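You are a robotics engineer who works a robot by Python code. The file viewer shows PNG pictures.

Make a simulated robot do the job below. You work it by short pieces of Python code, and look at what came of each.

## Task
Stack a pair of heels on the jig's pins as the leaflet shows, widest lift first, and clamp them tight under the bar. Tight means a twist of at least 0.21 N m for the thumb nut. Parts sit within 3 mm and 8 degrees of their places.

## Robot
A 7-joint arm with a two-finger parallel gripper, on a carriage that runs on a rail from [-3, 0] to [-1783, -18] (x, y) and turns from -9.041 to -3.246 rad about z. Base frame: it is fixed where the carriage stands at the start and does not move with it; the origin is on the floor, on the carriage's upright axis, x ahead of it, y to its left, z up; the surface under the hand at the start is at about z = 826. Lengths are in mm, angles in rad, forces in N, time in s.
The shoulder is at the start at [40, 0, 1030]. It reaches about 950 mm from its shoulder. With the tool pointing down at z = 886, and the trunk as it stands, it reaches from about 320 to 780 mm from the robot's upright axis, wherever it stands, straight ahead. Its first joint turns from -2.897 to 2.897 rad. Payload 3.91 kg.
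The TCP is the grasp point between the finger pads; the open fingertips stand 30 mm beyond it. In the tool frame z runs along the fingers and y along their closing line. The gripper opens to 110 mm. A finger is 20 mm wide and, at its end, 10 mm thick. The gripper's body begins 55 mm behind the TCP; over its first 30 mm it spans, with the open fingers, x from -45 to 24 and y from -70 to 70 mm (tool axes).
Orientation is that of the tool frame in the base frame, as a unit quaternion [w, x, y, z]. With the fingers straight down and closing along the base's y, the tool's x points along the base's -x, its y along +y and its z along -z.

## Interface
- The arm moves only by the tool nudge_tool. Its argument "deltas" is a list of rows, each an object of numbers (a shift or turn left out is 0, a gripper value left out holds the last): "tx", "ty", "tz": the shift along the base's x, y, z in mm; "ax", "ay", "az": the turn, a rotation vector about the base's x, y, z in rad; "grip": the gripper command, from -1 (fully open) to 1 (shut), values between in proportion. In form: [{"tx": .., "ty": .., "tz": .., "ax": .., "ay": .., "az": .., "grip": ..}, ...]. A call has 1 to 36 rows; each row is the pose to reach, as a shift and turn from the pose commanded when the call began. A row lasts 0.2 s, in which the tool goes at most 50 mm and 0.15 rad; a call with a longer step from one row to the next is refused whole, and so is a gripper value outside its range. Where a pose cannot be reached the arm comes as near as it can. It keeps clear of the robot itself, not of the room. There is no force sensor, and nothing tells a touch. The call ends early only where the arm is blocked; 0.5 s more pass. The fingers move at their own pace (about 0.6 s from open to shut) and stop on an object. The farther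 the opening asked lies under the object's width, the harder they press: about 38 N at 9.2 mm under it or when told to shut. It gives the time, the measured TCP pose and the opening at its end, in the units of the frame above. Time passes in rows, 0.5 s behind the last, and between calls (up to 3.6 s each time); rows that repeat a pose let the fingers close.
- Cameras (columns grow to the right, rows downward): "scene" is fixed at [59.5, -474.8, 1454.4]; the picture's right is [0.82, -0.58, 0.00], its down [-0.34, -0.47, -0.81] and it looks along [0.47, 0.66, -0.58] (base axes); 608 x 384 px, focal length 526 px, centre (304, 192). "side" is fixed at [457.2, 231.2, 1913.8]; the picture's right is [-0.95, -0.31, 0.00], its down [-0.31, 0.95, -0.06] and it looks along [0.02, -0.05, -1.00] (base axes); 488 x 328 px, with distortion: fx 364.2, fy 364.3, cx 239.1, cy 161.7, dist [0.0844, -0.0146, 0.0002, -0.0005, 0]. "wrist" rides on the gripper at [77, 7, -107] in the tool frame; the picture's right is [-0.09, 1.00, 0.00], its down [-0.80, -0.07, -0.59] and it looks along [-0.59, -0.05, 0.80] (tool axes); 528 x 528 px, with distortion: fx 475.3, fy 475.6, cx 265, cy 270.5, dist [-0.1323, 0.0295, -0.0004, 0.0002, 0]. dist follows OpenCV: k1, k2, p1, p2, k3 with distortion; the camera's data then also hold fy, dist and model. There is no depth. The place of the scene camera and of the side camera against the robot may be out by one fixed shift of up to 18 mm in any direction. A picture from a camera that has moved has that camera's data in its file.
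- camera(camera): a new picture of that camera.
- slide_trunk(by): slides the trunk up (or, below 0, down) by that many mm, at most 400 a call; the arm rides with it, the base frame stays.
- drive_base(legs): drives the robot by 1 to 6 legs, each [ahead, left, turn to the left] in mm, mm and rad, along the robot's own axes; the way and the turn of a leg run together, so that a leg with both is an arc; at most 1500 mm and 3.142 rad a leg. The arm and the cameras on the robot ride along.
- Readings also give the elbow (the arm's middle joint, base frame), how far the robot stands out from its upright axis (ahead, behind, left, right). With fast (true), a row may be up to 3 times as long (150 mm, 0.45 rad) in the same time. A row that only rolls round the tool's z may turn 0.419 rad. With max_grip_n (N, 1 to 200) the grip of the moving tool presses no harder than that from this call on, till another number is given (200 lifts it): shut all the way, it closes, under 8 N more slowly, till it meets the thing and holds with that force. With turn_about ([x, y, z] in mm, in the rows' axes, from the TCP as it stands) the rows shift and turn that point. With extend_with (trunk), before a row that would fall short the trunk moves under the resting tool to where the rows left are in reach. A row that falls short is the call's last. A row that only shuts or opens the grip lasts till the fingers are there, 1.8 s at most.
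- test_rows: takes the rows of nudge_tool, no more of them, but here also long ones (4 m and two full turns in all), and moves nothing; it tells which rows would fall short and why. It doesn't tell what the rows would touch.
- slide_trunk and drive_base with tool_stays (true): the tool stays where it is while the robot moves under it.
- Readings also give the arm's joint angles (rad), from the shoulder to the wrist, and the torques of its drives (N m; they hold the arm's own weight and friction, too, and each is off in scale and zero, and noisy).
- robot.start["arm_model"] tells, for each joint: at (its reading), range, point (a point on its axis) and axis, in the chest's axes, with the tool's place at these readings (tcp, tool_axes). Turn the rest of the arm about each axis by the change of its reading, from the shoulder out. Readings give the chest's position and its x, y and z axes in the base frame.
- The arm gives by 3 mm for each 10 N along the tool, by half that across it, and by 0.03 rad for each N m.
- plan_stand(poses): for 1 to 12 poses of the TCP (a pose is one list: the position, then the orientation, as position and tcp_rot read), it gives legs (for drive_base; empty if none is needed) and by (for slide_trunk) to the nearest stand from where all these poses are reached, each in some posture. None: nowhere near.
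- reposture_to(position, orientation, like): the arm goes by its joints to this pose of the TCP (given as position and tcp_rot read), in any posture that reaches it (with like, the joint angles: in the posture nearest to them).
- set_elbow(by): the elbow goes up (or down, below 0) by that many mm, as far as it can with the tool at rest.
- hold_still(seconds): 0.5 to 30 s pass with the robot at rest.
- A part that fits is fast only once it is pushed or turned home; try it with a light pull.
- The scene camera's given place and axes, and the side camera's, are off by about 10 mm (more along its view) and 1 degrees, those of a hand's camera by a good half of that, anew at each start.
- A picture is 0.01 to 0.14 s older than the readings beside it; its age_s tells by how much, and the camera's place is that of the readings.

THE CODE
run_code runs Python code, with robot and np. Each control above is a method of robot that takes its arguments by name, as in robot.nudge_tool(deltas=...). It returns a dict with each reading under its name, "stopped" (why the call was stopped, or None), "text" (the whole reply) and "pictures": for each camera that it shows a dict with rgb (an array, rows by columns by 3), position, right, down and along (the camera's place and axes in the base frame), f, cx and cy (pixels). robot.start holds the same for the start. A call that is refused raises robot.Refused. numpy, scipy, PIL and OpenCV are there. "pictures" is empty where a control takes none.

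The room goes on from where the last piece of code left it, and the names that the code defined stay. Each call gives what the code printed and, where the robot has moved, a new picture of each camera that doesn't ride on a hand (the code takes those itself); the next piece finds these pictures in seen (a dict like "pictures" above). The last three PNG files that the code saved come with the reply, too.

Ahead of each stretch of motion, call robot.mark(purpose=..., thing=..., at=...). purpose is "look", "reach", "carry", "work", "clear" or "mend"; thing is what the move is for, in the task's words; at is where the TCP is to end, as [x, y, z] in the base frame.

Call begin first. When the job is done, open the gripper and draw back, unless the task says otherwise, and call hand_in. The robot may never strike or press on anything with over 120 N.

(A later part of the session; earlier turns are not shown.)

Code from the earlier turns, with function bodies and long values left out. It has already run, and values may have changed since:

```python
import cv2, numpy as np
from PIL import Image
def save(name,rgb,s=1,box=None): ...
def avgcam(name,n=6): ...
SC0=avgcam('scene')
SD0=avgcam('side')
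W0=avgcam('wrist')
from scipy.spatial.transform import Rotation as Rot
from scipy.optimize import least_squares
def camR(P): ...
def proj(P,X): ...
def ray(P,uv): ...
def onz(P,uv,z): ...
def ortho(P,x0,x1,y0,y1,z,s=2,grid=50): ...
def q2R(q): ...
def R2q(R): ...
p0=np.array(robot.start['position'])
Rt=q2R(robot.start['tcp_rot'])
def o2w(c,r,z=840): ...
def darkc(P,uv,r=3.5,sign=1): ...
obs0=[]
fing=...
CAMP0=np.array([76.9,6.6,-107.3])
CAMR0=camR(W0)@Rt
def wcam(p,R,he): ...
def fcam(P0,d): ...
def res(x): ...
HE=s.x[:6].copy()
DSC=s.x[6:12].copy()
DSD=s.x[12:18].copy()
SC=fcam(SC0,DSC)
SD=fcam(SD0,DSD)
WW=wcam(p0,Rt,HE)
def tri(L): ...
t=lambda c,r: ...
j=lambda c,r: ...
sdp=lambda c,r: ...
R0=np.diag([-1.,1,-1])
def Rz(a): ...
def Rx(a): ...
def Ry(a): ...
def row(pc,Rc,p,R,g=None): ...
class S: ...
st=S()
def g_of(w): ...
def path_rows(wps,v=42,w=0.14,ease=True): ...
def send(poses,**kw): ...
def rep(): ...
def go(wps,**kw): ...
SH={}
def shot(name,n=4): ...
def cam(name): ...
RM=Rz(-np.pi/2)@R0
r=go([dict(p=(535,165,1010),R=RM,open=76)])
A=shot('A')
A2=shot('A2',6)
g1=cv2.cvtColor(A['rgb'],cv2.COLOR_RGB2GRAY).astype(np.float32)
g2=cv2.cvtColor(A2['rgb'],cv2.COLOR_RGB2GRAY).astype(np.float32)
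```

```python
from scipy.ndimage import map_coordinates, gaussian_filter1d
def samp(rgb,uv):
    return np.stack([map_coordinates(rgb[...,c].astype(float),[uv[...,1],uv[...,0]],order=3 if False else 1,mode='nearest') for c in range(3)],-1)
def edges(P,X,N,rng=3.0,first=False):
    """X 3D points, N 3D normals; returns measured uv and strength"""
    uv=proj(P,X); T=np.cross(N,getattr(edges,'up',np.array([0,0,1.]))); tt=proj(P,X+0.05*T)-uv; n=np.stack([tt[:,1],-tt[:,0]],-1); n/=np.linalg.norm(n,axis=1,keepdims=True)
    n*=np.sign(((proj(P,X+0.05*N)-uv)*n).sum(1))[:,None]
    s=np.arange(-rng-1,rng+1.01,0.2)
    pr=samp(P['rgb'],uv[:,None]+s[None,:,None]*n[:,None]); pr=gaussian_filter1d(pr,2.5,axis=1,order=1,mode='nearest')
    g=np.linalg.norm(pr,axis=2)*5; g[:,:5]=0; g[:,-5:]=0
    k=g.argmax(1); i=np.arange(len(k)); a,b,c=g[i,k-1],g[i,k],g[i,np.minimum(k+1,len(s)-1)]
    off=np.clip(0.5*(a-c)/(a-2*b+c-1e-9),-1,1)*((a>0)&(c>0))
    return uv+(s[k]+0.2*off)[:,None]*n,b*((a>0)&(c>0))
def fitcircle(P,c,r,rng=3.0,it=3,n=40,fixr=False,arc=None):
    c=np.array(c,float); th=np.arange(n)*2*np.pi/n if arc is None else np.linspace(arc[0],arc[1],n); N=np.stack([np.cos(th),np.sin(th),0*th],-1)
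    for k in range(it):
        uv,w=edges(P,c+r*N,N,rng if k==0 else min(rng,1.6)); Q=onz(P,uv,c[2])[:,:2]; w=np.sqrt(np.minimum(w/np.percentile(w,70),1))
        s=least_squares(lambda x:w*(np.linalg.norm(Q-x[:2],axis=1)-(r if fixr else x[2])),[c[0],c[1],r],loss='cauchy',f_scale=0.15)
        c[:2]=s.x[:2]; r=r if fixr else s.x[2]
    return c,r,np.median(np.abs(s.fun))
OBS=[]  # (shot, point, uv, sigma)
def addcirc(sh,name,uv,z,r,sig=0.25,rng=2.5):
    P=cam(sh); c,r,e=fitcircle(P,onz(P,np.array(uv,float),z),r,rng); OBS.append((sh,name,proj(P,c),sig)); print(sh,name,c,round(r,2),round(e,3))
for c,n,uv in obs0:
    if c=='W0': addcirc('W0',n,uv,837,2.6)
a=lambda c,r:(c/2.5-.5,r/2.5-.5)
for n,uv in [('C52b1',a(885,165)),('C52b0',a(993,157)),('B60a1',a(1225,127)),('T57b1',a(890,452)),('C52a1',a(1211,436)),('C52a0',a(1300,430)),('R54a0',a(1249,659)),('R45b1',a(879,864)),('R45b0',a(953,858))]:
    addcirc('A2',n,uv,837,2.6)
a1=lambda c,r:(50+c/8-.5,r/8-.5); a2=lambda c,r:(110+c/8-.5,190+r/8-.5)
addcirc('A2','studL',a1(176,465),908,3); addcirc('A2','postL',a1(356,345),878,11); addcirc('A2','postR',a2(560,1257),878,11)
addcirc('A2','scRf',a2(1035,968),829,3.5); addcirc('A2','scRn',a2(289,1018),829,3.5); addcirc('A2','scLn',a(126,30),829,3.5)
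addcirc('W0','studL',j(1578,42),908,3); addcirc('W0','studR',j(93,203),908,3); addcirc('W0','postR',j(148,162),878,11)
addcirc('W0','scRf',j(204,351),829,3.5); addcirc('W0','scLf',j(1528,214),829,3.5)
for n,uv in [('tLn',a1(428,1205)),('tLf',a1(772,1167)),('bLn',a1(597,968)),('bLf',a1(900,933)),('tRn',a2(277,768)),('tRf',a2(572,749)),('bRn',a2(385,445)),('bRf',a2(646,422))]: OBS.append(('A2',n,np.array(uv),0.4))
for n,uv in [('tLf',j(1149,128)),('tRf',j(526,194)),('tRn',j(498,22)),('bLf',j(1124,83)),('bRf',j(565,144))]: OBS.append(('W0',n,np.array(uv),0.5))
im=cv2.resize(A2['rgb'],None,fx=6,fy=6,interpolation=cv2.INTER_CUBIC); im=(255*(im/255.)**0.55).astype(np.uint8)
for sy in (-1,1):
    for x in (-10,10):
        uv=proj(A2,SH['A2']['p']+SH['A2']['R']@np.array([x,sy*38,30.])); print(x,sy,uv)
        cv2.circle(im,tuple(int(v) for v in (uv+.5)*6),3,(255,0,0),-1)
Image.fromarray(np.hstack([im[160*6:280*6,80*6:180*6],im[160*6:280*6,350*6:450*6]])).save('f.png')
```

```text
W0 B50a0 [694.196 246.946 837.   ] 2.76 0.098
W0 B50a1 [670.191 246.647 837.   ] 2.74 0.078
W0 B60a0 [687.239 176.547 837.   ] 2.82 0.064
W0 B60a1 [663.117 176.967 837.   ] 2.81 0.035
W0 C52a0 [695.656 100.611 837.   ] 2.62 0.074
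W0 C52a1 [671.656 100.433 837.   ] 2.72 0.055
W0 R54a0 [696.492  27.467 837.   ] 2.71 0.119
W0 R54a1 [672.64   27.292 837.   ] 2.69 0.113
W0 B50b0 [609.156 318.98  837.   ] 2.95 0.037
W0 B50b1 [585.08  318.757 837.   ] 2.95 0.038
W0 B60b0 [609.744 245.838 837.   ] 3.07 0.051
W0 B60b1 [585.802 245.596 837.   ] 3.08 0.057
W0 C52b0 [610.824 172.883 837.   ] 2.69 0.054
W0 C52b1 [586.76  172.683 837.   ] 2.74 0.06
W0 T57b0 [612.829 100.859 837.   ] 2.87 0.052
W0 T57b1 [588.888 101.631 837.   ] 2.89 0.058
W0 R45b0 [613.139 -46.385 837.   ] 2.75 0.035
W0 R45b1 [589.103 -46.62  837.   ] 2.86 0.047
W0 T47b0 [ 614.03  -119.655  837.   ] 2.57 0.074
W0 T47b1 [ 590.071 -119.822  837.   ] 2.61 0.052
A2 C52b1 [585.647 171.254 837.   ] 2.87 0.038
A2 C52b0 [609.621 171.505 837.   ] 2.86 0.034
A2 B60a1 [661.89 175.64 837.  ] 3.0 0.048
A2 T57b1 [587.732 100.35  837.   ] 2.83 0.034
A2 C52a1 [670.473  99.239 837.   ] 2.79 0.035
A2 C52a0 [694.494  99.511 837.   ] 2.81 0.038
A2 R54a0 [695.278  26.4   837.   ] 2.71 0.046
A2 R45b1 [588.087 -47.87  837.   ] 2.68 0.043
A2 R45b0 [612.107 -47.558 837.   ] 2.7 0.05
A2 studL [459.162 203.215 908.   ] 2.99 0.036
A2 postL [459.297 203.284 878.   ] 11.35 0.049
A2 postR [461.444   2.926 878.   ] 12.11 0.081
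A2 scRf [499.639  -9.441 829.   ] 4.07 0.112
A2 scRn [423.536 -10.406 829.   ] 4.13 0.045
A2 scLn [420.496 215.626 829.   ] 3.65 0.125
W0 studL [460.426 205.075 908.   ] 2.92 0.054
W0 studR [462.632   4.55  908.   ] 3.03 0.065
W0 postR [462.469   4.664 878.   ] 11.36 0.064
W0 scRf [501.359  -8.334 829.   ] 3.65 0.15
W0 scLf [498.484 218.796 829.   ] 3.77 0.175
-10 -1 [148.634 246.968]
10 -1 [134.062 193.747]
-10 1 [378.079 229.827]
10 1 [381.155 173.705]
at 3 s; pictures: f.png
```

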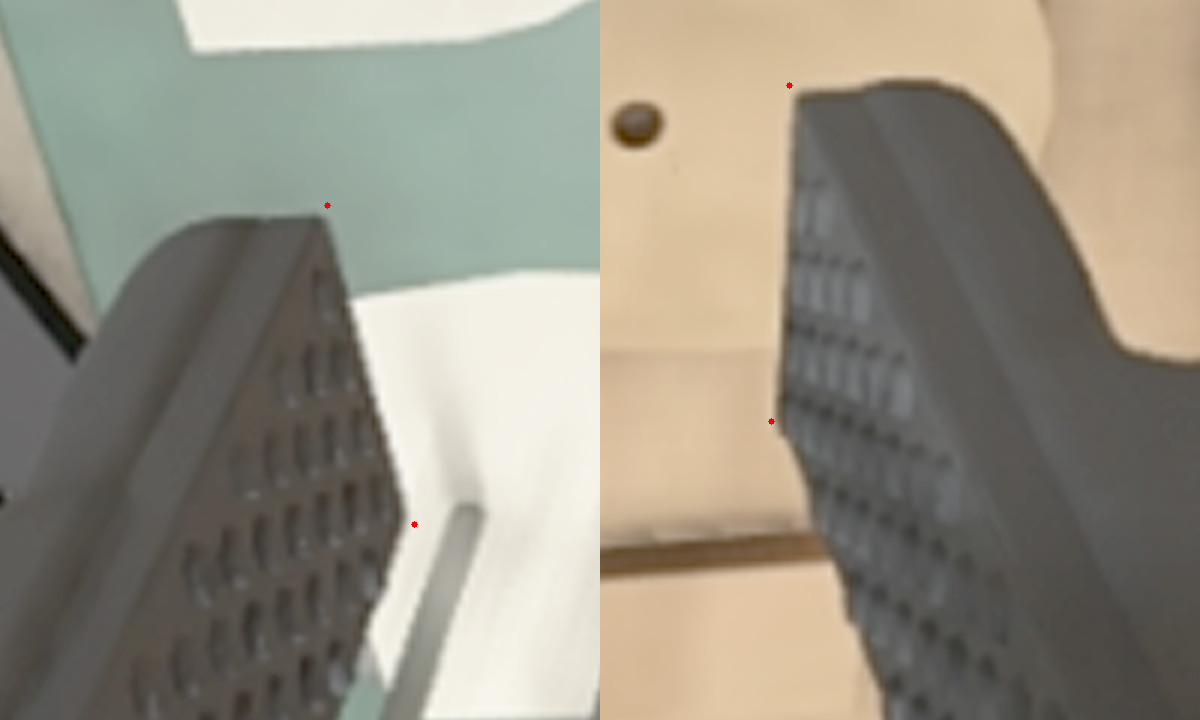

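```python
FING=[('W0',f,np.array(uv)) for f,uv in fing]
FING+=[('A2',(10,-38,30),np.array([80+323/6-.5,160+216/6-.5])),('A2',(-10,-38,30),np.array([80+409/6-.5,160+526/6-.5])),('A2',(10,38,30),np.array([350+196/6-.5,160+94/6-.5])),('A2',(-10,38,30),np.array([350+178/6-.5,160+423/6-.5]))]
PT={}; ADJ={}
def bundle(verbose=True,sp=0.3,sr=0.0008):
    global HE
    shots=sorted({o[0] for o in OBS}); pts=sorted({o[1] for o in OBS})
    for n in pts:
        if n not in PT:
            L=[(cam(o[0]),o[2]) for o in OBS if o[1]==n]
            PT[n]=tri(L)[0] if len(L)>1 else onz(L[0][0],L[0][1],{'t':875,'b':829,'s':829,'p':878}.get(n[0],837))
    si={n:i for i,n in enumerate(shots)}; pi={n:i for i,n in enumerate(pts)}; ns=len(shots)
    by={s_:([pi[o[1]] for o in OBS if o[0]==s_],np.array([o[2] for o in OBS if o[0]==s_]),np.array([o[3] for o in OBS if o[0]==s_])) for s_ in shots}
    lifts=sorted({n[:-1] for n in pts if n[0].isupper() and n[:-1]+'0' in pi and n[:-1]+'1' in pi})
    lp=[pi[n] for n in pts if n[0] in 'BCRT' and not n.startswith('R45a')]
    def res(x):
        he=x[:6]; D=x[9:9+6*ns].reshape(-1,6); X=x[9+6*ns:].reshape(-1,3); r=[]
        for s_ in shots:
            d=D[si[s_]]; P=wcam(SH[s_]['p']+d[:3],Rot.from_rotvec(d[3:]).as_matrix()@SH[s_]['R'],he)
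            i,uv,sg=by[s_]; r.append(((proj(P,X[i])-uv)/sg[:,None]).ravel())
        P=wcam(np.zeros(3),np.eye(3),he)
        for s_,f,uv in FING: r.append((proj(P,np.array([f[0]+np.sign(f[0])*x[7],f[1]+np.sign(f[1])*x[6],30.]))-uv)/0.5)
        r+=[he[:3]/5,he[3:]/0.008,x[6:8]/0.6,(D[:,:3]/sp).ravel(),(D[:,3:]/sr).ravel()]
        r.append([(np.linalg.norm(X[pi[n+'0']]-X[pi[n+'1']])-24)/0.08 for n in lifts]); r.append((X[lp,2]-x[8])/0.15)
        G=lambda *a:[X[pi[n]] for n in a if n in pi]
        for grp in (G('tLn','tLf','tRn','tRf'),G('bLn','bLf','bRn','bRf'),G('studL','studR'),G('postL','postR'),G('scRf','scRn','scLf','scLn')):
            z=np.array([g[2] for g in grp]); r.append((z-z.mean())/0.1)
        for u,v in (('tLn','bLn'),('tLf','bLf'),('tRn','bRn'),('tRf','bRf'),('studL','postL'),('studR','postR')): r.append((X[pi[u]]-X[pi[v]])[:2]/0.05)
        for h in 'LR': r.append([(np.linalg.norm(X[pi['t'+h+'n']]-X[pi['t'+h+'f']])-24)/0.05])
        r.append((X[pi['tLn']]+X[pi['tLf']]+X[pi['tRn']]+X[pi['tRf']]-2*X[pi['studL']]-2*X[pi['studR']])[:2]/4/0.5)
        r.append((X[pi['tLn']]-X[pi['tLf']]-X[pi['tRn']]+X[pi['tRf']])[:2]/0.05)
        return np.concatenate([np.ravel(v) for v in r])
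    x0=np.r_[HE,0,0,837,np.zeros(6*ns),np.concatenate([PT[n] for n in pts])]
    s=least_squares(res,x0,loss='soft_l1',x_scale='jac'); x=s.x
    sd=np.sqrt(np.diag(np.linalg.pinv(s.jac.T@s.jac)))
    HE=x[:6].copy()
    for n in pts: PT[n]=x[9+6*ns:].reshape(-1,3)[pi[n]].copy()
    for n in shots: ADJ[n]=x[9:9+6*ns].reshape(-1,6)[si[n]].copy()
    print('HE',HE[:3],HE[3:]*1000,'sd',sd[:3],sd[3:6]*1000,'fing',x[6:8],'zl',x[8],sd[8],'cost',s.cost,len(s.fun)-len(x))
    if verbose:
        for n in shots: print(n,ADJ[n][:3],ADJ[n][3:]*1000)
        for n in pts:
            if n[0].islower(): print(n,PT[n],sd[9+6*ns:].reshape(-1,3)[pi[n]])
    return s
s=bundle()
Image.fromarray(ortho(cam('A2'),560,650,60,210,837,8,grid=10)).save('o1.png')
Image.fromarray(ortho(cam('W0'),550,730,-150,350,837,3.5,grid=0)).save('o2.png')
```

```text
HE [-1.623  2.118  4.734] [-0.093 -4.058  1.587] sd [0.469 0.299 0.684] [1.433 1.291 1.777] fing [ 0.825 -0.246] zl 838.3338730525139 1.068462649419244 cost 12.526387258033537 77
A2 [-0.11   0.209  0.101] [-0.035 -0.203 -0.159]
W0 [ 0.11  -0.209 -0.101] [-0.307  0.011  0.057]
bLf [471.939 150.909 830.409] [0.394 0.435 0.947]
bLn [447.944 150.746 830.405] [0.398 0.456 0.946]
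bRf [472.797  58.754 830.397] [0.431 0.502 0.947]
bRn [448.794  58.584 830.404] [0.434 0.511 0.945]
postL [459.466 204.768 879.901] [0.385 0.439 0.822]
postR [461.286   4.664 879.908] [0.456 0.538 0.823]
scLf [497.517 218.665 830.662] [0.444 0.548 1.202]
scLn [420.636 217.165 830.662] [0.647 0.497 1.202]
scRf [499.665  -8.239 830.662] [0.576 0.712 1.194]
scRn [423.342  -8.876 830.662] [0.692 0.908 1.202]
studL [459.463 204.769 910.243] [0.382 0.438 0.761]
studR [461.289   4.666 910.24 ] [0.456 0.538 0.771]
tLf [471.945 150.904 876.781] [0.393 0.434 0.844]
tLn [447.947 150.744 876.768] [0.395 0.455 0.844]
tRf [472.795  58.746 876.791] [0.43  0.501 0.845]
tRn [448.794  58.584 876.783] [0.431 0.509 0.843]
at 3 s; pictures: o1.png, o2.png
```

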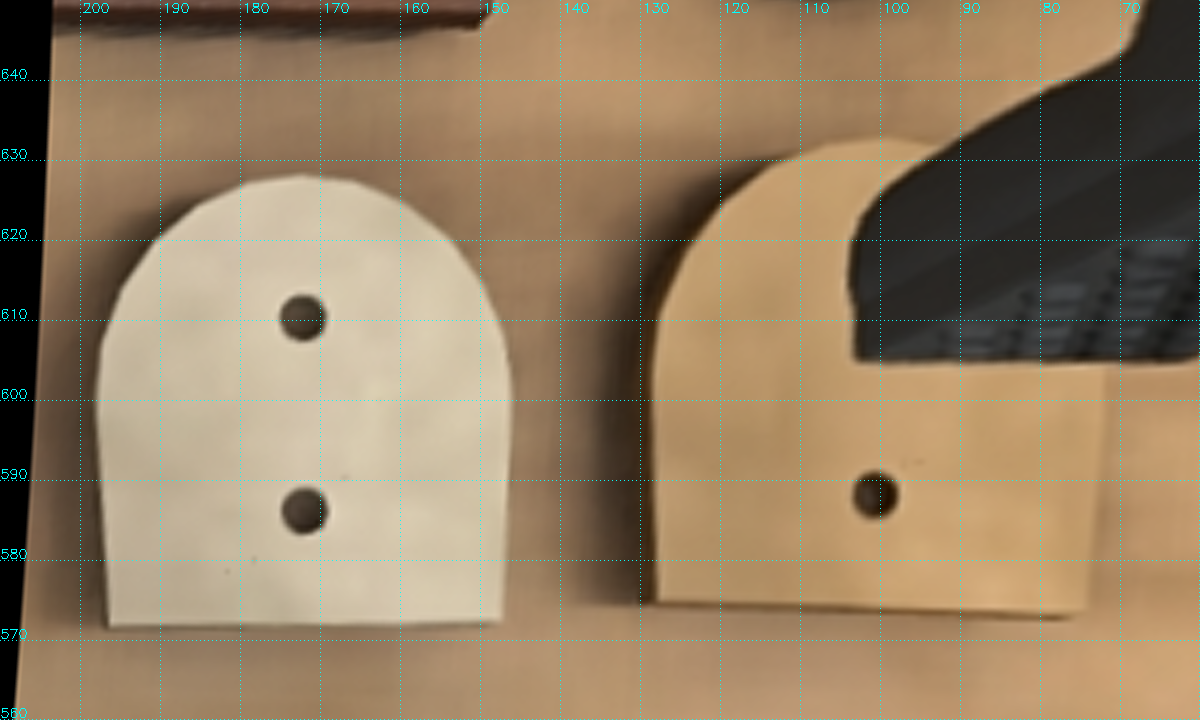

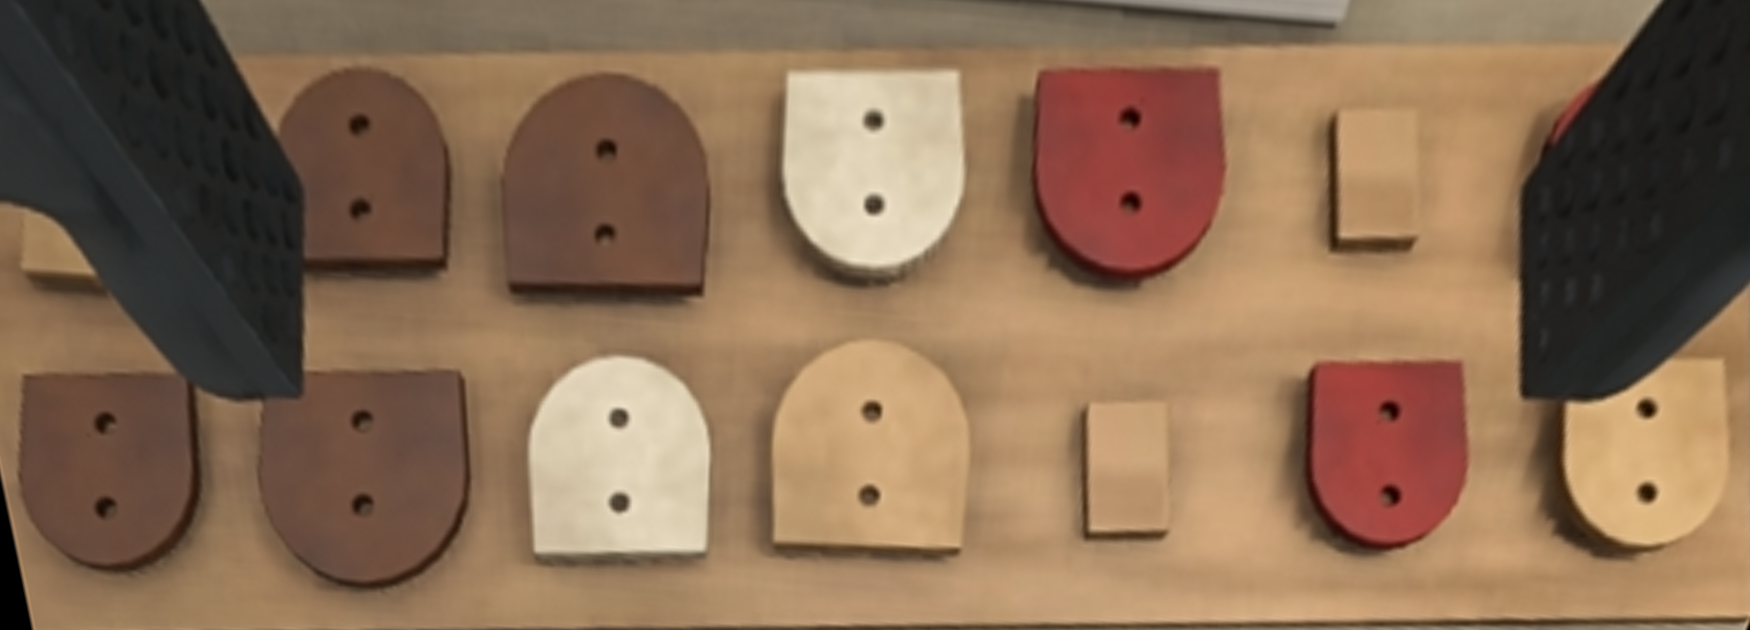

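```python
LB={'B60':34.5,'T57':33,'R54':31.5,'C52':30,'B50':28.5,'T47':27,'R45':25.5,'K42':24}
c=(PT['B60a0']+PT['B60a1'])/2; u=PT['B60a0']-PT['B60a1']; print(c,u)
yaw=np.arctan2(u[1],u[0])
go([dict(p=(c[0]+4.25,c[1],900),R=Rz(yaw)@RM,open=71)])
P=shot('h1'); save('a.png',P['rgb'],2.5); print(SH['h1']['p'],Rot.from_matrix(SH['h1']['R']@st.Rc.T).as_rotvec()*1000)
Image.fromarray(ortho(P,620,740,60,220,838.3,8,grid=10)).save('o1.png')
```

```text
[674.255 176.419 838.335] [24.001 -0.474  0.023]
t 4.5 pos [677.1, 175.5, 896.9] err [-1.405 -0.919 -3.1  ] rot err [0.  0.  2.8] open 70.6 tq [-0.44, -26.09, 0.89, -7.99, -0.05, -0.12, -0.31] q [-0.346, 0.913, -0.145, 1.138, 0.129, 1.098, 1.785]
[676.435 175.252 896.777] [ 0.172 -1.272  1.518]
at 5 s; pictures: scene, side, a.png, o1.png
```

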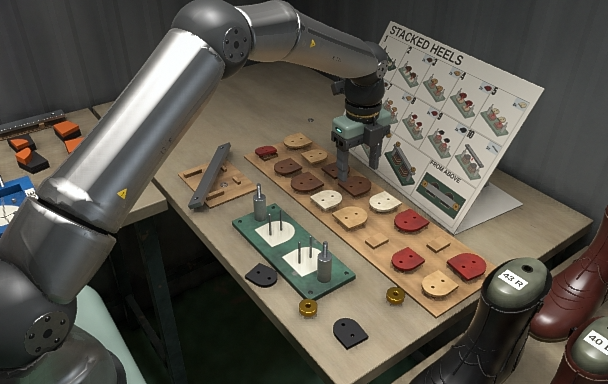

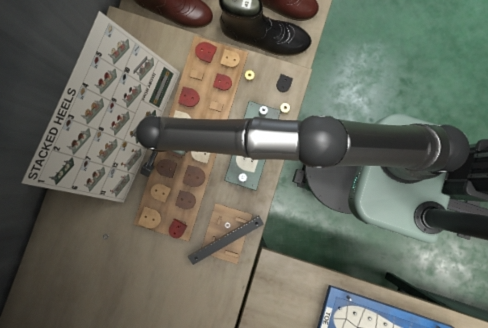

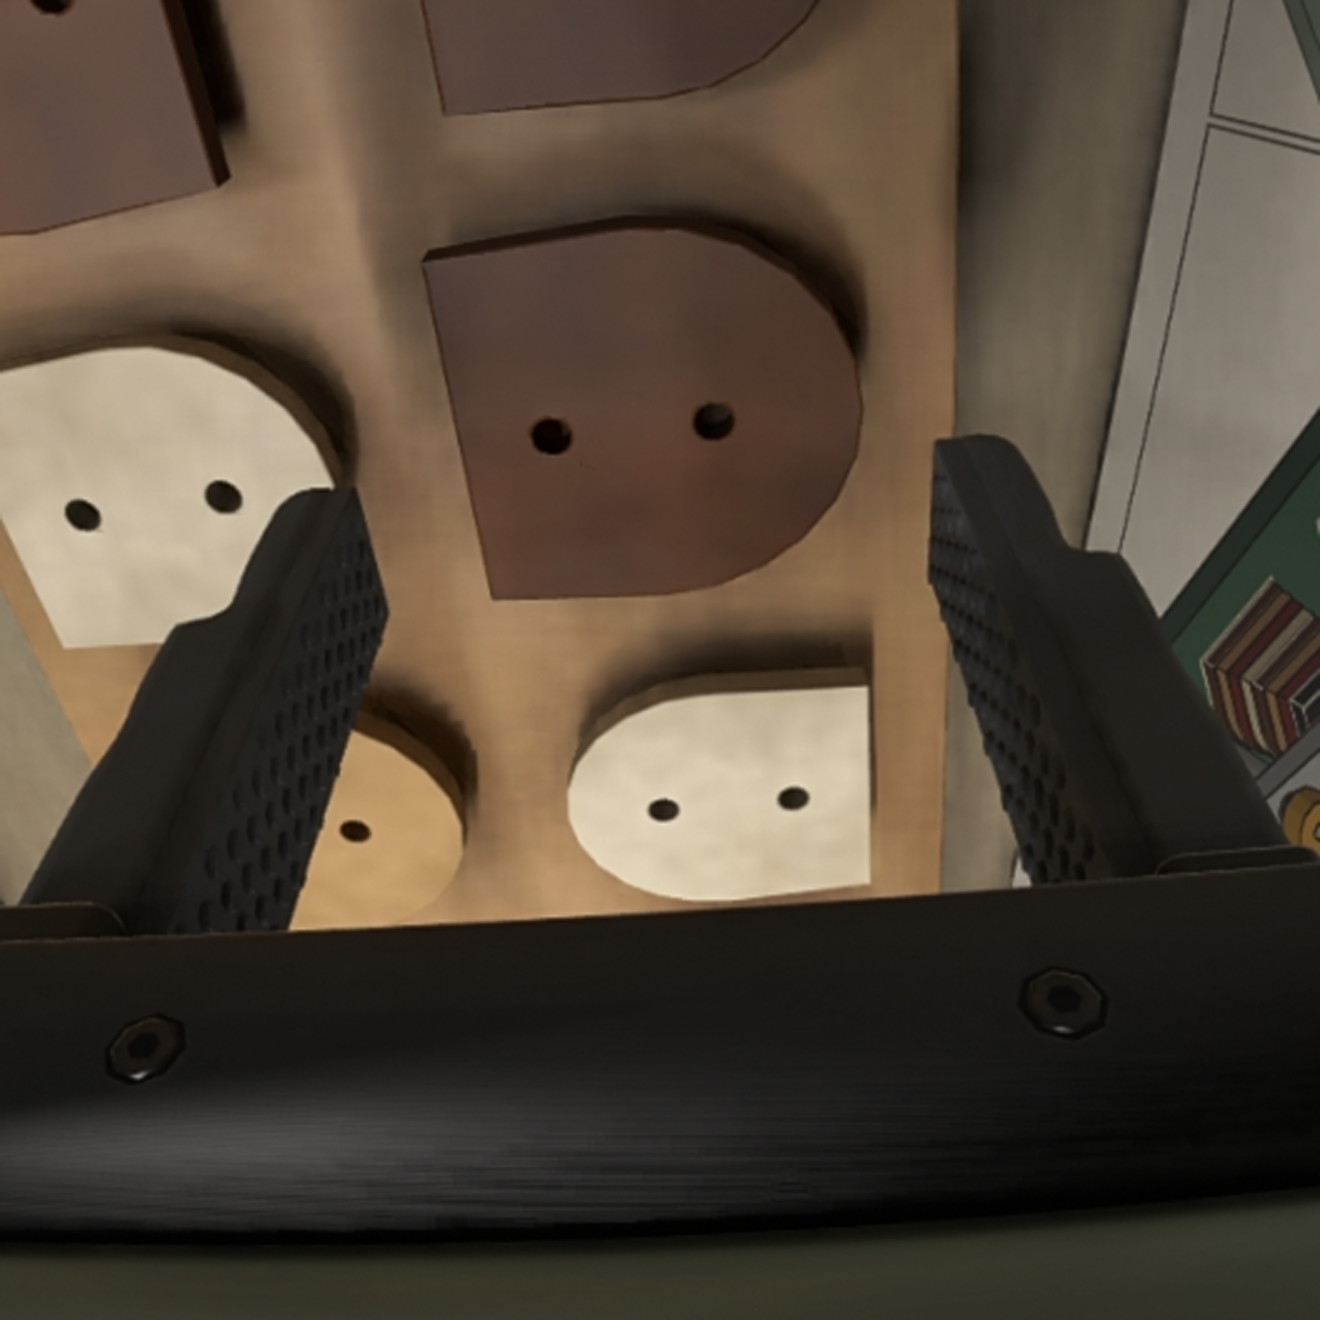

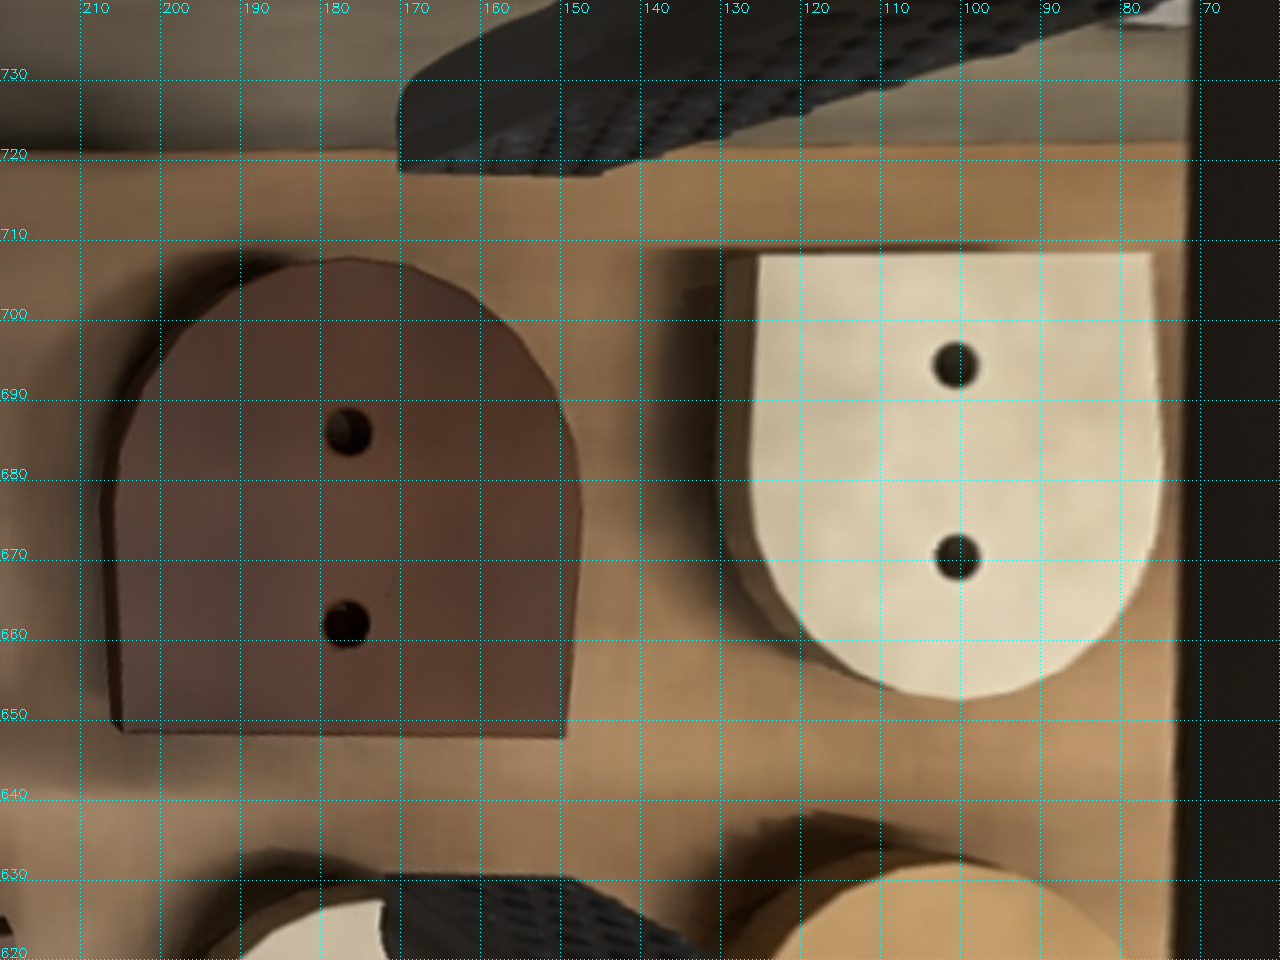

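```python
print(st.log[-1])
for n in ['B60a0','B60a1','C52a0','C52a1','C52b0','C52b1','T57b0']:
    addcirc('h1',n,proj(cam('h1'),PT[n]),838.3,2.85,rng=3)
s=bundle()
P=cam('h1'); zl=PT['C52a0'][2]
im=cv2.resize(P['rgb'],None,fx=10,fy=10,interpolation=cv2.INTER_CUBIC); im=(255*(im/255.)**0.6).astype(np.uint8)
c=onz(P,np.array(a(868,685)),zl); print(c)
for dz in (0,5,6,7,14,15):
    uv=proj(P,c-[0,0,dz]); cv2.circle(im,tuple(int(v) for v in (uv+.5)*10),2,(255,0,0),-1)
Image.fromarray(im[2400:3000,2700:3700]).save('f.png')
```

```text
t: 4.5
position: [677.1, 175.5, 896.9]
tcp_rot: [0.0, 0.713, 0.701, 0.0]
opening: 70.6
joint angles: [-0.346, 0.913, -0.145, 1.138, 0.129, 1.098, 1.785]
joint torques: [-0.44, -26.09, 0.89, -7.99, -0.05, -0.12, -0.31]
elbow: [348.2, 104.3, 1231.8]
joints allow a turn about the tool's z of: [1.396, -5.236]
trunk travel left (down, up): [-475.0, 115.0]
robot x, y, heading: [2.6, -3.1, -0.001]
stands out: [733.0, 1994.0, 278.0, 209.0]
chest position: [0.2, -1.1, 1030.7]
chest axes: [[1.0, 0.0, -0.0001], [0.0, 1.0, 0.0], [0.0001, 0.0, 1.0]]
h1 B60a0 [685.974 176.404 838.3  ] 3.0 0.035
h1 B60a1 [661.943 176.645 838.3  ] 2.95 0.041
h1 C52a0 [694.316 100.515 838.3  ] 2.82 0.016
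h1 C52a1 [670.312 100.28  838.3  ] 2.8 0.027
h1 C52b0 [609.591 172.763 838.3  ] 2.88 0.027
h1 C52b1 [585.606 172.557 838.3  ] 2.85 0.022
h1 T57b0 [611.547 100.92  838.3  ] 2.85 0.032
HE [-1.615  2.128  4.684] [ 0.043 -3.913  1.403] sd [0.454 0.223 0.654] [1.127 1.149 1.483] fing [ 0.84  -0.243] zl 838.3550276115978 0.7071326130687546 cost 13.509186482427573 91
A2 [-0.238  0.192  0.047] [-0.037 -0.057 -0.271]
W0 [ 0.074 -0.158 -0.17 ] [-0.159  0.126  0.042]
h1 [ 0.124 -0.022  0.108] [-0.112  0.     0.174]
bLf [471.794 150.953 830.474] [0.342 0.403 0.743]
bLn [447.799 150.784 830.47 ] [0.346 0.432 0.743]
bRf [472.664  58.827 830.462] [0.363 0.43  0.742]
bRn [448.662  58.651 830.47 ] [0.365 0.449 0.741]
postL [459.327 204.792 879.958] [0.341 0.412 0.657]
postR [461.169   4.749 879.963] [0.382 0.424 0.655]
scLf [497.344 218.712 830.707] [0.4   0.502 0.971]
scLn [420.471 217.189 830.707] [0.537 0.468 0.971]
scRf [499.522  -8.147 830.707] [0.508 0.563 0.961]
scRn [423.208  -8.807 830.707] [0.57  0.793 0.971]
studL [459.324 204.793 910.293] [0.339 0.411 0.639]
studR [461.173   4.751 910.291] [0.382 0.423 0.65 ]
tLf [471.8   150.948 876.836] [0.34  0.402 0.69 ]
tLn [447.803 150.782 876.823] [0.343 0.431 0.692]
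tRf [472.663  58.82  876.846] [0.361 0.428 0.691]
tRn [448.662  58.651 876.838] [0.362 0.447 0.69 ]
[708.114 125.414 838.355]
at 5 s; pictures: f.png
```

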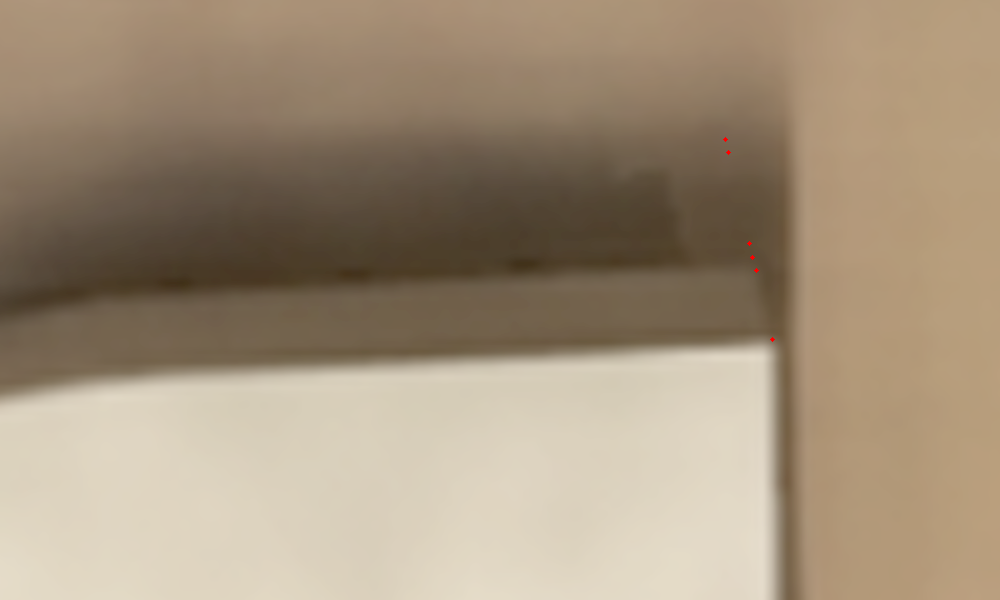

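```python
LB={'B60':33.8,'T57':32.5,'R54':31.3,'C52':30,'B50':28.8,'T47':27.5,'R45':26.3,'K42':25}
def pose():
    P=robot.camera(camera='wrist')['pictures']['wrist']; R=camR(P).T@CAMR0; return P['position']-R@CAMP0,R
def err():
    p,R=pose(); return p-st.pc,Rot.from_matrix(R@st.Rc.T).as_rotvec()
def comp(p,R,e=None,kr=1.0):
    e=err() if e is None else e
    return dict(p=np.array(p,float)-e[0],R=Rot.from_rotvec(-kr*e[1]).as_matrix()@R)
c=(PT['B60a0']+PT['B60a1'])/2; u=PT['B60a0']-PT['B60a1']; yaw=np.arctan2(u[1],u[0]); print(c,yaw)
tg=c+Rz(yaw)@[3.9,0,25]
go([dict(comp(tg,Rz(yaw)@RM),v=15)])
P=shot('g1a'); print('off target',SH['g1a']['p']-tg,Rot.from_matrix(SH['g1a']['R']@(Rz(yaw)@RM).T).as_rotvec()*1000); save('a.png',P['rgb'],2)
```

```text
[674.075 176.501 838.359] -0.012493328159329837
t 5.6 pos [679.5, 177.5, 865.1] err [-0.545 -0.119 -1.482] rot err [ 0.2 -1.3 -3. ] open 70.6 tq [0.04, -26.2, 0.76, -7.79, -0.05, -0.16, -0.31] q [-0.346, 0.965, -0.143, 1.133, 0.136, 1.051, 1.785]
off target [1.552 2.13  0.396] [ 0.456 -1.308 -5.914]
at 6 s; pictures: scene, side, a.png
```

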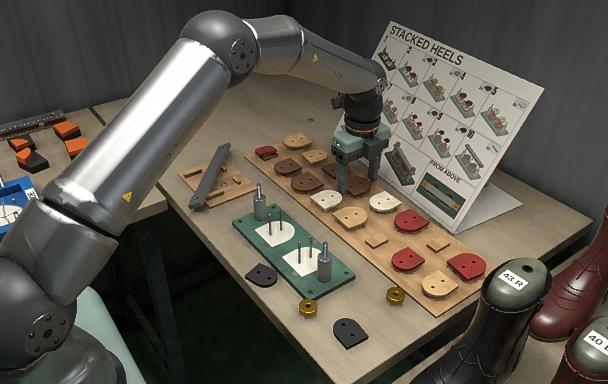

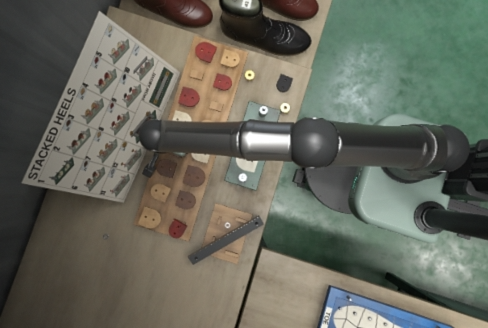

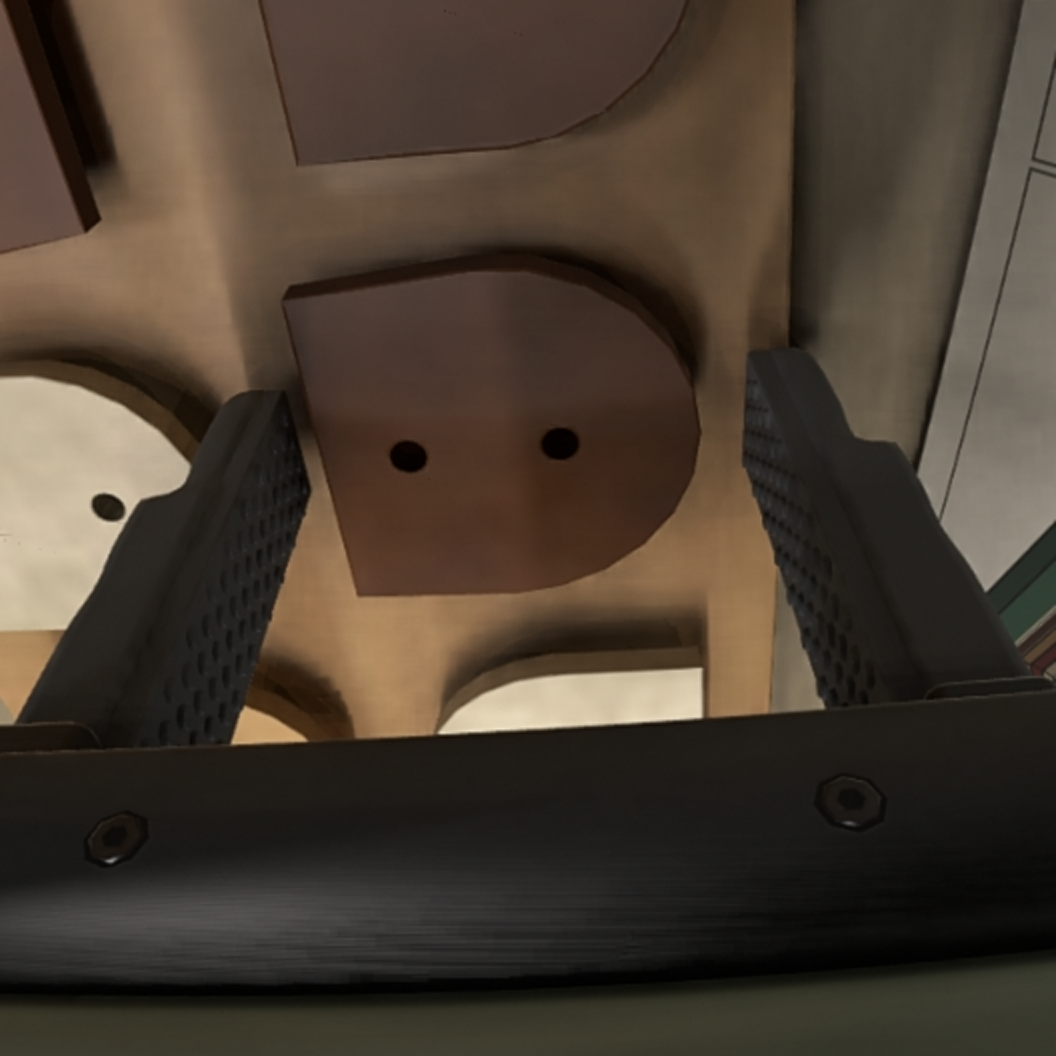

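```python
P=cam('g1a')
for n in ['B60a0','B60a1','C52b0']:
    c,r,e=fitcircle(P,PT[n],2.9,rng=5); print(n,c-PT[n],r,e)
print(st.last['text'])
AM=robot.start['arm_model']
def fk(q,r=None):
    p=np.array(AM['tcp']); R=np.array(AM['tool_axes']).T
    for i in range(6,-1,-1):
        Q=Rot.from_rotvec(np.array(AM['axis'][i])/np.linalg.norm(AM['axis'][i])*(q[i]-AM['at'][i])).as_matrix(); o=np.array(AM['point'][i])
        p=o+Q@(p-o); R=Q@R
    return p+np.array([0.1,-1.1,1030.7]),R
print(fk(st.last['joint angles'])[0],SH['g1a']['p'],st.pc)
print(fk([-0.346, 0.913, -0.145, 1.138, 0.129, 1.098, 1.785])[0],SH['h1']['p'])
print(fk([-0.438, 0.428, -0.155, 1.667, 0.077, 1.056, 1.827])[0],SH['A']['p'])
print(pose()[0])
```

```text
B60a0 [-0.149  0.773  0.   ] 2.9392890250983217 0.026350355459441192
B60a1 [-0.149  0.791  0.   ] 2.940119591933747 0.026580430495665365
C52b0 [-0.102  0.82   0.   ] 2.869270545399279 0.017132270255591348
t: 5.6
position: [679.5, 177.5, 865.1]
tcp_rot: [0.0, 0.713, 0.701, 0.0]
opening: 70.6
joint angles: [-0.346, 0.965, -0.143, 1.133, 0.136, 1.051, 1.785]
joint torques: [0.04, -26.2, 0.76, -7.79, -0.05, -0.16, -0.31]
elbow: [354.4, 110.4, 1211.8]
joints allow a turn about the tool's z of: [1.571, -5.236]
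trunk travel left (down, up): [-475.0, 115.0]
robot x, y, heading: [2.6, -3.1, -0.001]
stands out: [736.0, 1994.0, 281.0, 209.0]
chest position: [-0.0, -1.1, 1030.7]
chest axes: [[1.0, 0.0, 0.0001], [0.0, 1.0, 0.0], [-0.0001, 0.0, 1.0]]
[679.939 177.057 865.485] [679.526 178.583 863.755] [680.045 177.619 866.582]
[676.703 174.947 898.244] [676.435 175.252 896.777]
[ 534.761  163.28  1010.274] [ 534.666  163.57  1009.355]
[679.526 178.583 863.755]
at 6 s; pictures: none, as the robot has not moved
```

```python
ST=[]
def pose():
    P=robot.camera(camera='wrist')['pictures']['wrist']; R=camR(P).T@CAMR0; p=P['position']-R@CAMP0
    r=st.last; p2=np.array(r['position']); R2=q2R(r['tcp_rot']); p3,R3=fk(r['joint angles'])
    rv=lambda A:Rot.from_matrix(A@st.Rc.T).as_rotvec()
    if not ST or ST[-1]['t']!=r['t']: ST.append(dict(t=r['t'],pc=st.pc.copy(),Rc=st.Rc.copy(),e=np.array([p-st.pc,p2-st.pc,p3-st.pc]),a=np.array([rv(R),rv(R2),rv(R3)]),q=r['joint angles'],tq=r['joint torques']))
    return (p+p2+0.6*(p3-FKB))/2.6, Rot.from_rotvec((rv(R)+rv(R2))/2).as_matrix()@st.Rc
FKB=np.array([0,-0.5,1.0])
def shot(name,n=4):
    ps=[robot.camera(camera='wrist')['pictures']['wrist'] for i in range(n)]
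    p,R=pose()
    rgb=np.round(np.mean([q['rgb'].astype(float) for q in ps],0)).astype(np.uint8)
    SH[name]=dict(rgb=rgb,p=p,R=R,open=st.last['opening'],pc=st.pc.copy(),Rc=st.Rc.copy())
    return cam(name)
print(pose()[0]-tg)
go([dict(p=st.pc+[-1.2,-0.8,-1.0],n=2),dict(open=59.6-8)])
P=shot('g1b'); print(SH['g1b']['p']-tg); save('a.png',P['rgb'],2)
for n in ['B60a0','B60a1','C52b0']:
    c,r,e=fitcircle(P,PT[n],2.9,rng=6); print(n,c-PT[n],r,e)
```

```text
[1.637 1.477 1.082]
t 6.7 pos [679.7, 175.9, 864.4] err [ 0.855 -0.919 -1.182] rot err [ 0.2 -1.3 -3. ] open 59.5 tq [-0.2, -25.88, 0.65, -8.2, -0.08, -0.11, -0.33] q [-0.346, 0.963, -0.143, 1.138, 0.136, 1.047, 1.784]
[1.404 0.461 0.761]
B60a0 [ 1.447 -0.481  0.   ] 2.995404906334641 0.022753886088236586
B60a1 [ 1.354 -0.296  0.   ] 2.9483683976546033 0.022363972666715835
C52b0 [ 0.088 -0.173  0.   ] 2.8942747006393272 0.031173738309208138
at 7 s; pictures: scene, side, a.png
```

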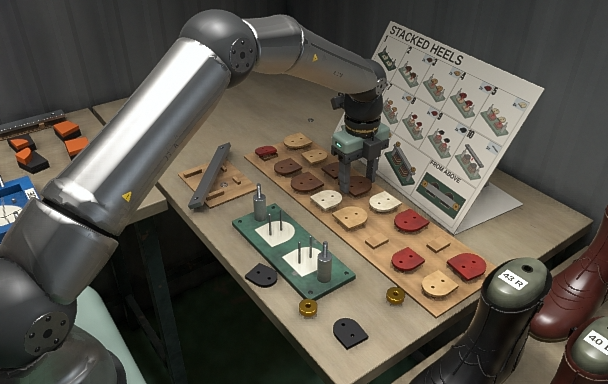

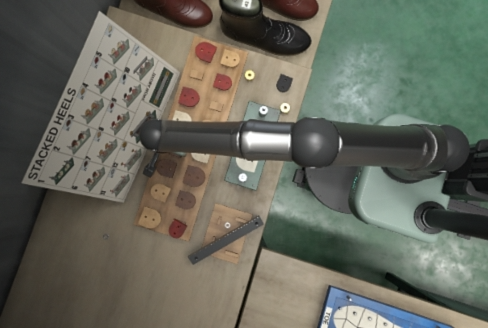

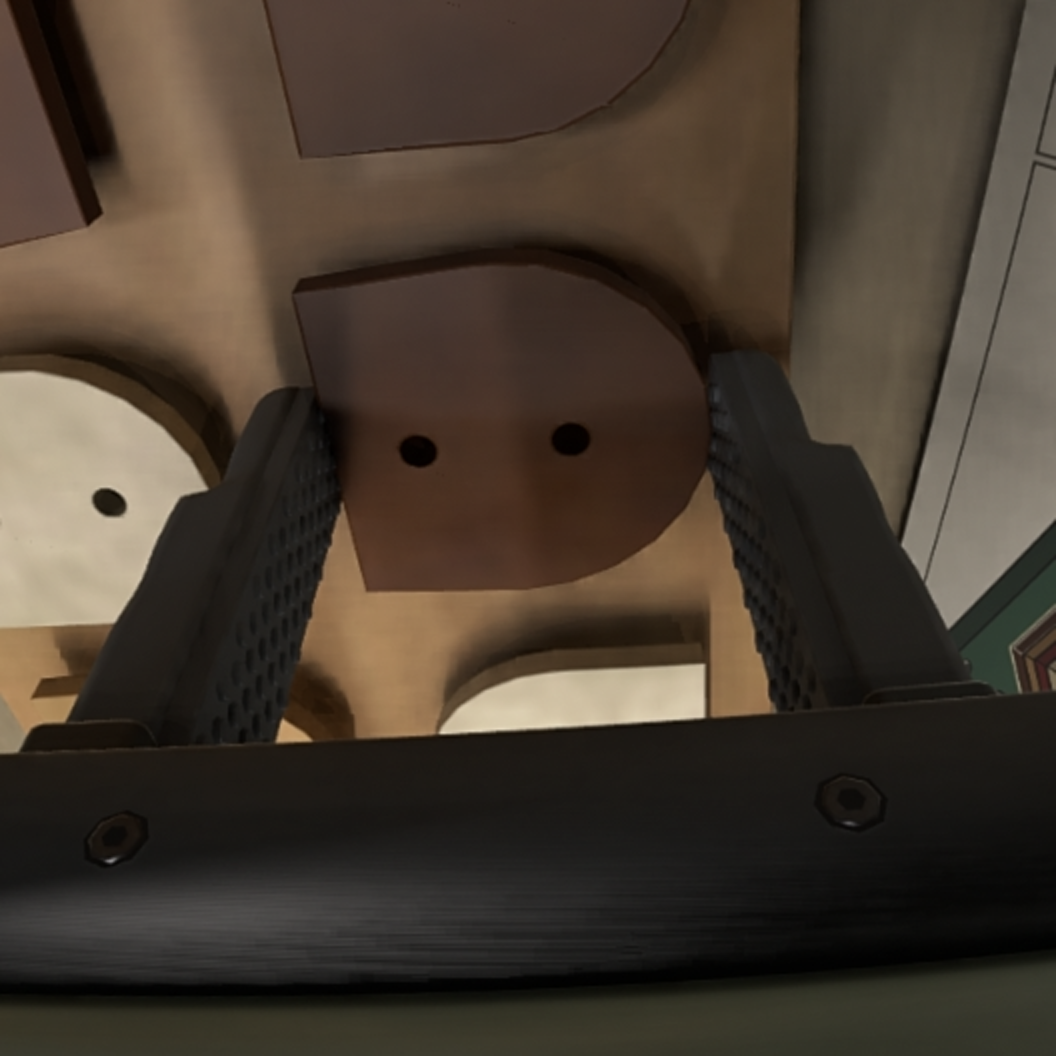

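```python
def arc(p1,R1=None,h0=70,h1=50,opn=None,v=44,w=0.14,rv=None,r0=0.08,r1=0.92,g0=0.1,g1=0.6,d0=(0,0,1),d1=(0,0,1),start=None,vend=12,v0=14):
    p_,R_,g_=start or (st.pc,st.Rc,st.g)
    p1=np.array(p1,float); R1=R_ if R1 is None else R1; gg=g_ if opn is None else g_of(opn)
    rv=Rot.from_matrix(R1@R_.T).as_rotvec() if rv is None else np.array(rv,float)
    C=[p_,p_+h0*np.array(d0),p1+h1*np.array(d1),p1]; t=np.linspace(0,1,801)[:,None]
    B=(1-t)**3*C[0]+3*(1-t)**2*t*C[1]+3*(1-t)*t*t*C[2]+t**3*C[3]
    s=np.r_[0,np.cumsum(np.linalg.norm(np.diff(B,axis=0),axis=1))]; L=s[-1]
    fr=np.clip((s/L-r0)/(r1-r0),0,1); fg=np.clip((s/L-g0)/(g1-g0),0,1)
    vv=np.minimum(v,np.minimum(np.sqrt(v0**2+2*18*s),np.sqrt(vend**2+2*14*(L-s))))
    dt=np.maximum(np.diff(s)/vv[1:],np.diff(fr)*np.linalg.norm(rv)/w); T=np.r_[0,np.cumsum(dt)]
    n=int(np.ceil(T[-1])); out=[]
    for k in range(1,n+1):
        x=T[-1]*k/n; I=lambda y:np.interp(x,T,y)
        out.append((np.array([I(B[:,0]),I(B[:,1]),I(B[:,2])]),Rot.from_rotvec(rv*I(fr)).as_matrix()@R_,g_+(gg-g_)*I(fg)))
    return out
def inhand(sh,zt,guess=None):
    s=SH[sh]; Pt=wcam(np.zeros(3),R0,HE); Pt['rgb']=s['rgb']   # tool frame laid as R0 at the origin
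    out=[]
    for g in guess:
        c,r,e=fitcircle(Pt,R0@np.array([g[0],g[1],zt]),2.9,rng=6,it=4); out.append(R0.T@c)
        if e>0.08 or abs(r-2.9)>0.25: print('POOR hole fit',r,e)
    return np.array(out)
ZT=SH['g1b']['p'][2]-838.36
Hh=inhand('g1b',ZT,[(-0.5,8.1),(-0.5,-15.9)]); print(Hh,np.linalg.norm(Hh[0]-Hh[1]))
def jig():
    d=(PT['studL']-PT['studR']); ang=np.arctan2(d[1],d[0])-np.pi/2
    return {h:((PT['t'+h+'n']+PT['t'+h+'f'])/2,ang) for h in 'LR'}
print(jig())
def place_pose(Hh,heel,Rb):
    # Hh[0] = hole at the round end. returns xy of TCP and R
    c,ang=jig()[heel]; d=Rb@(Hh[0]-Hh[1]); da=(ang-np.arctan2(d[1],d[0])+np.pi)%(2*np.pi)-np.pi
    R=Rz(da)@Rb; m=R@Hh.mean(0)
    return c[:2]-m[:2],R,m[2]
xy,R,mz=place_pose(Hh,'L',RM); print(xy,mz)
robot.mark(purpose='carry',thing='widest brown lift',at=[float(xy[0]),float(xy[1]),862])
send(arc([xy[0],xy[1],928],R,h0=95,h1=45)); rep()
P=shot('p1a'); print(SH['p1a']['p']-st.pc,ST[-1]['e'],ST[-1]['a']*1000); save('a.png',P['rgb'],2.5)
print(inhand('p1a',ZT,Hh))
```

```text
[[ -0.911   8.124  25.759]
 [ -0.889 -15.994  25.759]] 24.11807957268682
{'L': (array([459.801, 150.865, 876.83 ]), np.float64(0.009237829086356175)), 'R': (array([460.662,  58.735, 876.842]), np.float64(0.009237829086356175))}
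[463.726 151.805] -25.759379247236893
t 8.8 pos [464.1, 151.9, 927.5] err [ 0.374  0.095 -0.5  ] rot err [ 2.8 -2.8 -1.7] open 59.1 tq [0.11, -16.04, 1.23, -7.06, 0.03, -0.11, -0.35] q [-0.485, 0.382, -0.169, 2.009, 0.096, 0.754, 1.82]
[ 0.123 -0.219 -0.837] [[-0.201 -0.295 -1.535]
 [ 0.374  0.095 -0.5  ]
 [ 0.244 -1.117  0.764]] [[ 4.286 -1.04  -2.191]
 [ 2.843 -2.814 -1.68 ]
 [ 4.054 -2.68  -1.223]]
[[ -0.879   8.142  25.759]
 [ -0.865 -15.954  25.759]]
at 9 s; pictures: scene, side, a.png
```

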